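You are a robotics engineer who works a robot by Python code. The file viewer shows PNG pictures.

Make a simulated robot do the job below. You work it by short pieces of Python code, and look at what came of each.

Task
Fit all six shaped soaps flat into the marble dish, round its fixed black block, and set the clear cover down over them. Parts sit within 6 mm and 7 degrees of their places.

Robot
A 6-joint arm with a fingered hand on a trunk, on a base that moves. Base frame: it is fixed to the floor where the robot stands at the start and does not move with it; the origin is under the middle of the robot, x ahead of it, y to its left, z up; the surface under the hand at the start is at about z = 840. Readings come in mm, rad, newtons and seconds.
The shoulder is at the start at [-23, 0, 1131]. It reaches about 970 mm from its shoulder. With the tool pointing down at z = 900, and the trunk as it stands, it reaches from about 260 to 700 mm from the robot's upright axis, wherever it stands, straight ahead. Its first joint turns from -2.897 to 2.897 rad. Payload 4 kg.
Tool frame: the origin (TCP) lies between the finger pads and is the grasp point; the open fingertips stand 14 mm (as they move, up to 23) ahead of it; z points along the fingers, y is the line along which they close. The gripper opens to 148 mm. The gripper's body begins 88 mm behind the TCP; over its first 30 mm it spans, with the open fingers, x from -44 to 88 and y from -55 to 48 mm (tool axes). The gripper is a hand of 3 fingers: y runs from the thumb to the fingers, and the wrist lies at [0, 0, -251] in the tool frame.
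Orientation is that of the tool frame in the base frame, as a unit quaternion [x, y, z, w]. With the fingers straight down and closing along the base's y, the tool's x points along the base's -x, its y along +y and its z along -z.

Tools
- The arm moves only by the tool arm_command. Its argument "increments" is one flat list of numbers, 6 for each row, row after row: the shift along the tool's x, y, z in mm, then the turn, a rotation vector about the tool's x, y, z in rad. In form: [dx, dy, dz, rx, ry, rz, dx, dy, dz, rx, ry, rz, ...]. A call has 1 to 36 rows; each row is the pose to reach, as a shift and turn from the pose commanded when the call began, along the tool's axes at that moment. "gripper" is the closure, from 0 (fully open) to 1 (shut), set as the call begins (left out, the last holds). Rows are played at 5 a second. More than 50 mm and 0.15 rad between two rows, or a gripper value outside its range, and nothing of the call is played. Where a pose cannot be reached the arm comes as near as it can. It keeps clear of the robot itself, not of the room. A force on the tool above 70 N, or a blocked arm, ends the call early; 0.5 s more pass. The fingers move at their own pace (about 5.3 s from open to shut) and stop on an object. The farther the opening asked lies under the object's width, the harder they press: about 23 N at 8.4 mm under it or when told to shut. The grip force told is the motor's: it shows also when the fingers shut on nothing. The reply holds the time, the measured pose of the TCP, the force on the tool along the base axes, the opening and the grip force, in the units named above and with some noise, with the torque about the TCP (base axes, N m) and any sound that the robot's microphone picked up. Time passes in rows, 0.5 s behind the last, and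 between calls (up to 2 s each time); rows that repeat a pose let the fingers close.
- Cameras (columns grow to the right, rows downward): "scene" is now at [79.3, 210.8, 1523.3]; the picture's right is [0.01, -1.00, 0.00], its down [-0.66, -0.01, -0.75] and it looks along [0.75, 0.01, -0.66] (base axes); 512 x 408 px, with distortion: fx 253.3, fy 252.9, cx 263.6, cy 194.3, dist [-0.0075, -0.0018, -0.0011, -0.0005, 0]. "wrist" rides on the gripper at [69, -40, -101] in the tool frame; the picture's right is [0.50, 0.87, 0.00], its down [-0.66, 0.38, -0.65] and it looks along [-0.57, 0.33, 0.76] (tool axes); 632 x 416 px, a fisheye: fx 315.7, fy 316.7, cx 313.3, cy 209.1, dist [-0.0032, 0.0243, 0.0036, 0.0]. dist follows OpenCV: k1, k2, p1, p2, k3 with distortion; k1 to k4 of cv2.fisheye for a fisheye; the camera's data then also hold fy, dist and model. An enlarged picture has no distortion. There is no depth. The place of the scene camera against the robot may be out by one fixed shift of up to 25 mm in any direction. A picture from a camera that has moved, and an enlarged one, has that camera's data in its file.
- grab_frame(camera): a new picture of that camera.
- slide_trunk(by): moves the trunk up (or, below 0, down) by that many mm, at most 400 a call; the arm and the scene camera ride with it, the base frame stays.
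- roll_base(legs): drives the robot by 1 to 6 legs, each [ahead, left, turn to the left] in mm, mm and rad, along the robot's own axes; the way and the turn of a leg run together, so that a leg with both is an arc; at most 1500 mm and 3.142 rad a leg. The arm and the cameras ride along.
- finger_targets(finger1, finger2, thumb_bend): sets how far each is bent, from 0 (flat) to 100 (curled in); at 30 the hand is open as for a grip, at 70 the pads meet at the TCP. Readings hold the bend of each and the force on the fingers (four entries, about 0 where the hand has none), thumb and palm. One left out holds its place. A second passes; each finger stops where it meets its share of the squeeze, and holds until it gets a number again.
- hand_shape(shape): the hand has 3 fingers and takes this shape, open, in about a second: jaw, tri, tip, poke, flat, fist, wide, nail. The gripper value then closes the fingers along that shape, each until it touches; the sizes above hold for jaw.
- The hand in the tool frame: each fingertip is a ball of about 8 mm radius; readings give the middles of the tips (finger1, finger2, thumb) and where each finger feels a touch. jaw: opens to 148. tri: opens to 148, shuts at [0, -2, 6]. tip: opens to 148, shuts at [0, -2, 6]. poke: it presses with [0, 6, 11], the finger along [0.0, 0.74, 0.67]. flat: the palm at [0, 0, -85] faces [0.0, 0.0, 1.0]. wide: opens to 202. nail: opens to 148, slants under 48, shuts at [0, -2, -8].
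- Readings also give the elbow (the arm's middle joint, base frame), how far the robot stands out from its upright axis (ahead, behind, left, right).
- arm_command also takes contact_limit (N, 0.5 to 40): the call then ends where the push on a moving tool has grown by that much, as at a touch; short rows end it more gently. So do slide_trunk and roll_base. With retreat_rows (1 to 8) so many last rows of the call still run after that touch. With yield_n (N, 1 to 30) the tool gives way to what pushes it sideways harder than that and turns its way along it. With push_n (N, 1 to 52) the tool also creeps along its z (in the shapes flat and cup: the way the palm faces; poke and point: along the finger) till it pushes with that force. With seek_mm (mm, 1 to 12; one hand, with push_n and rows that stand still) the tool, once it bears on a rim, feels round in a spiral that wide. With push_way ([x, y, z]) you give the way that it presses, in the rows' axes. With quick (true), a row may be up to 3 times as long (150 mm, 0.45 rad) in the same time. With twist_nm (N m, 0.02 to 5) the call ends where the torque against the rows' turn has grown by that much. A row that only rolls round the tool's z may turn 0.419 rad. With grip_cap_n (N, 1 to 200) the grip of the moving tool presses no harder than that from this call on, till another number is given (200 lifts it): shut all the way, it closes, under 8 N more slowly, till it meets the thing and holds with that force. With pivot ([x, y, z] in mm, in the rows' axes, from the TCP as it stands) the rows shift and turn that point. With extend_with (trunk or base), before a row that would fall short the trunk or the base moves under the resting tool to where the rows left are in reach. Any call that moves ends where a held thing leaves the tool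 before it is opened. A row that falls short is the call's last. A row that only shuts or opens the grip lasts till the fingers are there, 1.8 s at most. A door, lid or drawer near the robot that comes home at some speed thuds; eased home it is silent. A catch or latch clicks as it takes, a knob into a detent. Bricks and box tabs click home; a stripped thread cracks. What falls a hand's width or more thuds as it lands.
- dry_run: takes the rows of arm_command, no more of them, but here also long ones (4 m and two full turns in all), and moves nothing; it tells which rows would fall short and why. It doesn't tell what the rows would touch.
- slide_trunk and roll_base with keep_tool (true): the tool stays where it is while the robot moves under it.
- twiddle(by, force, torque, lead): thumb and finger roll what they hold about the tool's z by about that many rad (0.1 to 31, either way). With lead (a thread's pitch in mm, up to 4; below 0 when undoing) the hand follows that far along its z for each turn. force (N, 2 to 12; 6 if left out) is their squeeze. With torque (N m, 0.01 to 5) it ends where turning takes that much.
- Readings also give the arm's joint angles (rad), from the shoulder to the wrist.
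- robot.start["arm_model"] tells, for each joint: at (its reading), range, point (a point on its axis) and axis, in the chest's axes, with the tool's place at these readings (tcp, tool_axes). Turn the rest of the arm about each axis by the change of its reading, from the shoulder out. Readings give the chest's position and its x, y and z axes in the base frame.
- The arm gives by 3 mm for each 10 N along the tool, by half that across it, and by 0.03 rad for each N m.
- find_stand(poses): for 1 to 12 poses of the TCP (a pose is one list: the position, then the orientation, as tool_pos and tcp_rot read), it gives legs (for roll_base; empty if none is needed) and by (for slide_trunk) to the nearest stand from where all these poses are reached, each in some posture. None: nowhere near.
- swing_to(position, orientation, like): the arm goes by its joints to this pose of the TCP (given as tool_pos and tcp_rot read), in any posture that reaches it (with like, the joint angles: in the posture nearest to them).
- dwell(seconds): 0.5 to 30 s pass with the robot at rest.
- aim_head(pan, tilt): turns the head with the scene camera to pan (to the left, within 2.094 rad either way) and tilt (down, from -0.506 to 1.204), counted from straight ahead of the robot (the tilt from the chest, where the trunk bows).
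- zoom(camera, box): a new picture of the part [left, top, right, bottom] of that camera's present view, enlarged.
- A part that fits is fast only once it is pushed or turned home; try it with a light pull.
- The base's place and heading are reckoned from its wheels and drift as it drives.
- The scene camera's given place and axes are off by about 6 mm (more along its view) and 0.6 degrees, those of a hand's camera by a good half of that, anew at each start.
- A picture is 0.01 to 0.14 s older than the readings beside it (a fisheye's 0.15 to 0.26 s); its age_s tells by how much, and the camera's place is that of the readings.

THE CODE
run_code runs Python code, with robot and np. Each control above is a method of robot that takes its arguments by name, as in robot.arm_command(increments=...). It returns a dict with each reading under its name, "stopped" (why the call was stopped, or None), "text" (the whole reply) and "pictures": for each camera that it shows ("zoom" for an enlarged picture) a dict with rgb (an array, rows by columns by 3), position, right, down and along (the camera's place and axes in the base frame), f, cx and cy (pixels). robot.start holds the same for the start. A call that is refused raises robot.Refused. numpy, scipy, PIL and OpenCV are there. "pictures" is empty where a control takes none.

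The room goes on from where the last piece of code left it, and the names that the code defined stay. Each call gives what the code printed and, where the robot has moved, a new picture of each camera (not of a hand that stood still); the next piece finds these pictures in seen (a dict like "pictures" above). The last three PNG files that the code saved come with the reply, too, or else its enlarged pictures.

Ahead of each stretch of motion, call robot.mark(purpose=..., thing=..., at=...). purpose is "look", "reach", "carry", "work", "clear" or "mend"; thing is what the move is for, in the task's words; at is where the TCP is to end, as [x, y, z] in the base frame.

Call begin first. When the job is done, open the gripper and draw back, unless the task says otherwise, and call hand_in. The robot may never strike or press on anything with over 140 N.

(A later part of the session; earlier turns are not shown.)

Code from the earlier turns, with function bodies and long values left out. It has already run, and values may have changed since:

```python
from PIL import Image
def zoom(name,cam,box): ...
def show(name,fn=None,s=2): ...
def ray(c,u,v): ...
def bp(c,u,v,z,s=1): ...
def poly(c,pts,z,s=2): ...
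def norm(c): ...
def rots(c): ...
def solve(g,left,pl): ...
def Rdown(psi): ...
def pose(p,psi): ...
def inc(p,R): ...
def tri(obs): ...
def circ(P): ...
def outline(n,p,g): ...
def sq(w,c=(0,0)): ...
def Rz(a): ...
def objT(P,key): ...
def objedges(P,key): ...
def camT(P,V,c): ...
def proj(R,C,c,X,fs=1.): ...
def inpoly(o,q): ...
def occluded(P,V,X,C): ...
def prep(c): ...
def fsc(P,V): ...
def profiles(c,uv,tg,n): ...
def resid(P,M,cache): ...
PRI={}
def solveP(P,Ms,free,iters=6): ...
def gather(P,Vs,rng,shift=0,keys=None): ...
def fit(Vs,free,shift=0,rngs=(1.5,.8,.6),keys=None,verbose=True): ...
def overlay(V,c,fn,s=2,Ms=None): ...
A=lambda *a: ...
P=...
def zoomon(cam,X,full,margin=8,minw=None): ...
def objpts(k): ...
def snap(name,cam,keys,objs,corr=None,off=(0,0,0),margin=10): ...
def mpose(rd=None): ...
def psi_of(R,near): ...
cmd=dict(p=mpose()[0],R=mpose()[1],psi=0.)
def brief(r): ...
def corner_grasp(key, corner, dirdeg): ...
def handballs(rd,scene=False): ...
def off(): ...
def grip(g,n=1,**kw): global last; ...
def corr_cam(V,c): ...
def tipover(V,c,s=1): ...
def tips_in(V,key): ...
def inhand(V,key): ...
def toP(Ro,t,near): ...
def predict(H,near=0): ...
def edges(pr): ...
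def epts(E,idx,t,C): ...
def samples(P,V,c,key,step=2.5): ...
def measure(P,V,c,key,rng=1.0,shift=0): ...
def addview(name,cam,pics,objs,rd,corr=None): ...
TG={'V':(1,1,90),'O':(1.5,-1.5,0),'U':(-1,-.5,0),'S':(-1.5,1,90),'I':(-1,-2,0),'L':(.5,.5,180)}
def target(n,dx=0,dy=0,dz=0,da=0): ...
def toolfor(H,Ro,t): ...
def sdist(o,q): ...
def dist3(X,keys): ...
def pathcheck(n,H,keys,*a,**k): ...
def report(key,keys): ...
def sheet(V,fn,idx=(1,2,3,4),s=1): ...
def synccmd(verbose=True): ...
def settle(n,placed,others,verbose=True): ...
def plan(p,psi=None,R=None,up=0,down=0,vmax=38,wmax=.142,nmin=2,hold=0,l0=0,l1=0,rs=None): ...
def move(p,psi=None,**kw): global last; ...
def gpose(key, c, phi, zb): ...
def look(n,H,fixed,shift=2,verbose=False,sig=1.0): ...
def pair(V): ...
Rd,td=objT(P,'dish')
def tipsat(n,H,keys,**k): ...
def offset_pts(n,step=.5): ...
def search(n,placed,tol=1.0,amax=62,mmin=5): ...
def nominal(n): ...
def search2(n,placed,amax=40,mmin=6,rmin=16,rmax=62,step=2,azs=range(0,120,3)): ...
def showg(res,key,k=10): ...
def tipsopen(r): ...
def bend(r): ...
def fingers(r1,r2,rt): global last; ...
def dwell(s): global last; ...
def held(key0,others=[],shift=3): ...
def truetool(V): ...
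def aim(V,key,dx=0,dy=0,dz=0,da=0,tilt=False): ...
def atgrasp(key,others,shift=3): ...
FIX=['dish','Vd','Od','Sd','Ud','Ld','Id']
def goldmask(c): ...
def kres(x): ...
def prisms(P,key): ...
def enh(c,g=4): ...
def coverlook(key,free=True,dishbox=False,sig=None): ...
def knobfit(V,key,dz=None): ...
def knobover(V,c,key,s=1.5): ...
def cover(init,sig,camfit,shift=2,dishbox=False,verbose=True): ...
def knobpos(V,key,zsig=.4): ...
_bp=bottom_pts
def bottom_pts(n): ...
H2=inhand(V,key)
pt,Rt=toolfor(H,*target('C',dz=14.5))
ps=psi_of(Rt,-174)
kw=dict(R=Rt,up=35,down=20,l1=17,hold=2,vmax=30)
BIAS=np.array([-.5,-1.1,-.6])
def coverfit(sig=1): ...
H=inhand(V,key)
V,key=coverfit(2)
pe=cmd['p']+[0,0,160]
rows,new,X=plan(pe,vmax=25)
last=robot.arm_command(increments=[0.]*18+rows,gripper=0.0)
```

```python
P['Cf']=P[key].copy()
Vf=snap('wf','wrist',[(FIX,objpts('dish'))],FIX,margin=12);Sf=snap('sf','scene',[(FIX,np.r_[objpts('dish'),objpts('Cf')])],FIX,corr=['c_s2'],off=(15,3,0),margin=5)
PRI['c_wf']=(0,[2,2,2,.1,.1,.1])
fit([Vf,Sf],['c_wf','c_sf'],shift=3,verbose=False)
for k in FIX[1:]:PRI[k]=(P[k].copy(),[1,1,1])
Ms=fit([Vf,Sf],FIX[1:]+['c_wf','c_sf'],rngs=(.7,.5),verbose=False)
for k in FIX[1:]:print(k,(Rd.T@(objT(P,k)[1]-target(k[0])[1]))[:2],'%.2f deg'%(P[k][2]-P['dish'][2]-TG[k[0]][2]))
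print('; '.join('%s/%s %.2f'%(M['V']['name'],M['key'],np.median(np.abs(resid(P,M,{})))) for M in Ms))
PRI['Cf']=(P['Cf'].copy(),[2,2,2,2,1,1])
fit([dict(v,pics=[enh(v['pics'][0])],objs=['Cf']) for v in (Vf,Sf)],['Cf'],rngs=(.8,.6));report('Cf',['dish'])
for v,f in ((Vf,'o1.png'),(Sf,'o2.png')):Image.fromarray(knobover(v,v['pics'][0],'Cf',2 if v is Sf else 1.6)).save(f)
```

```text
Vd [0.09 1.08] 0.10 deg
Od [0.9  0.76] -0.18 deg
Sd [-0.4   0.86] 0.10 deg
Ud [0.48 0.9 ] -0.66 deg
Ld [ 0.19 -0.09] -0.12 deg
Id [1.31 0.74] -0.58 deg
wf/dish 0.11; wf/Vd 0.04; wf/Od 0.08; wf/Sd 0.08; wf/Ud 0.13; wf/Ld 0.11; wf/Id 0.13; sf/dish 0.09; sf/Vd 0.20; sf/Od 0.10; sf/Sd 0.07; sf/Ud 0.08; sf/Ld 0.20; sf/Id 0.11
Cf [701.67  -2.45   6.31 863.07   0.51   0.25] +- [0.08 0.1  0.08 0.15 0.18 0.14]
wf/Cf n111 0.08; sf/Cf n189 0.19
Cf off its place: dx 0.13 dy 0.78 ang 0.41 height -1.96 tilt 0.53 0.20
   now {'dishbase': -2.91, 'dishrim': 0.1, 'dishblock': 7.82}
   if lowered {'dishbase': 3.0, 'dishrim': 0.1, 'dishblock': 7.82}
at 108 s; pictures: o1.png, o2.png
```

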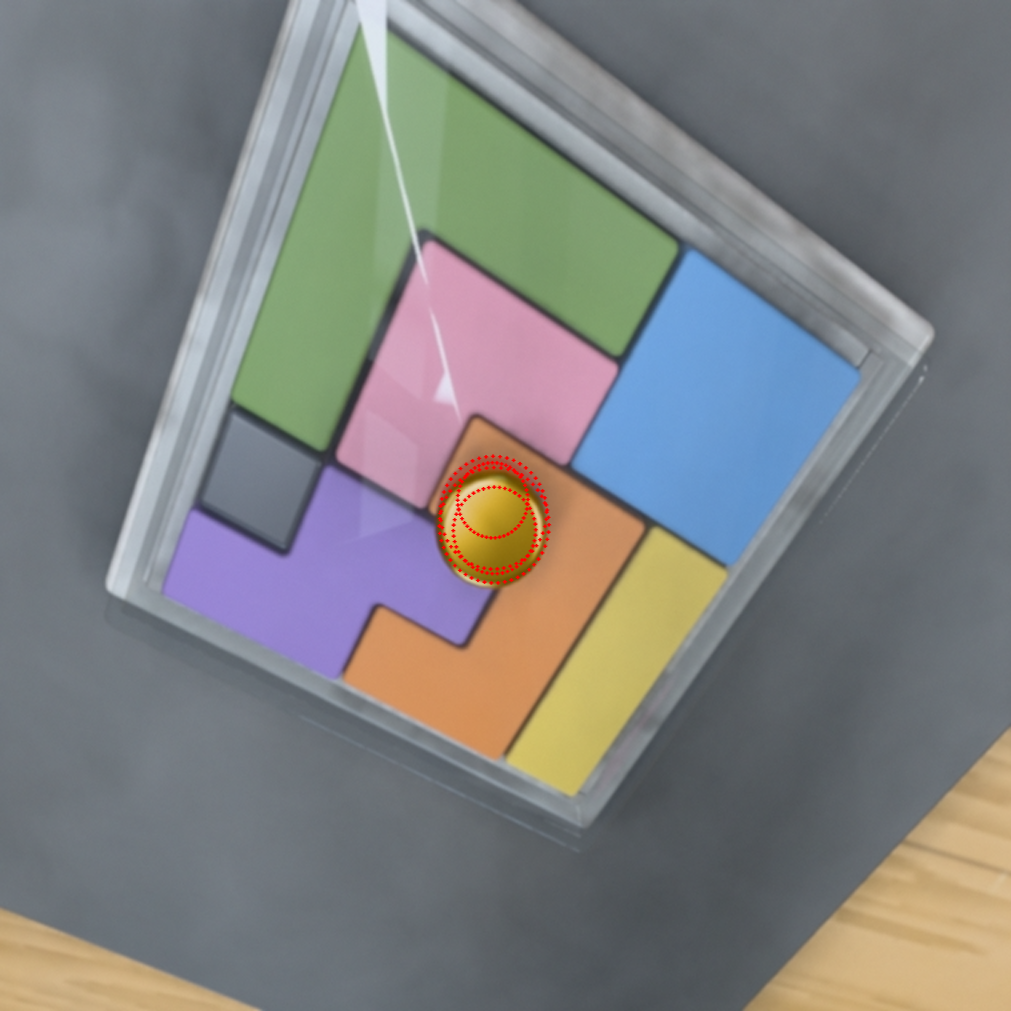

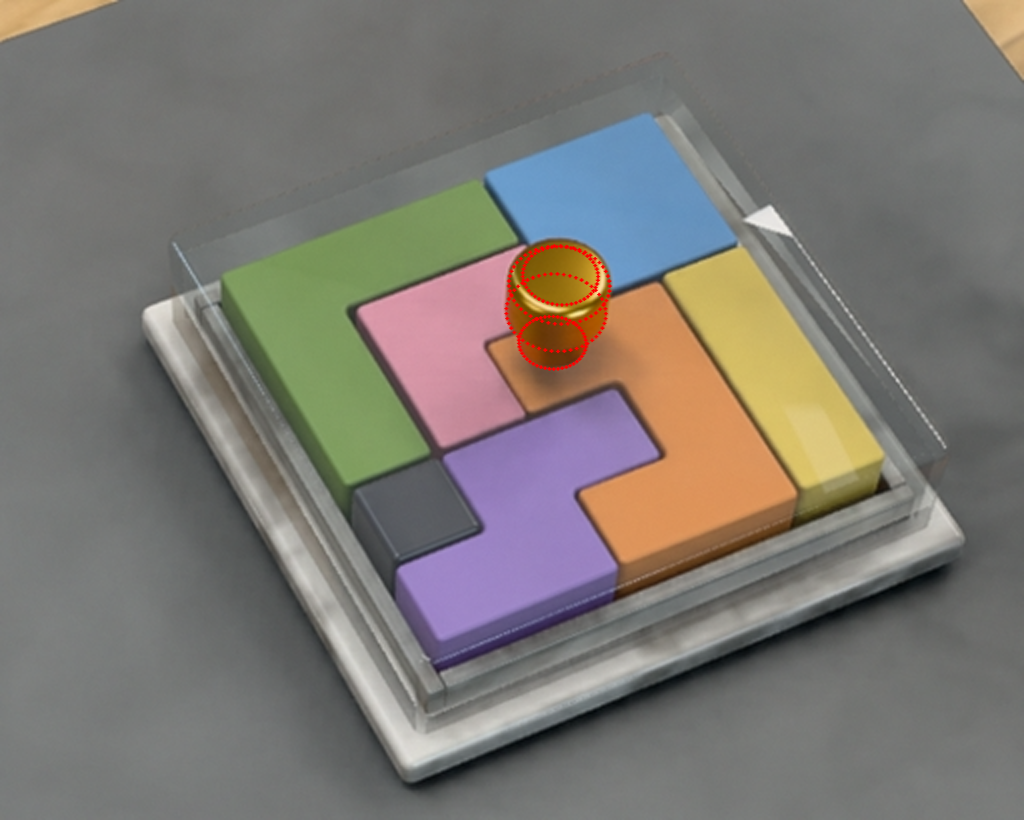

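Request:
hand_in()

```text
Handed in.
```

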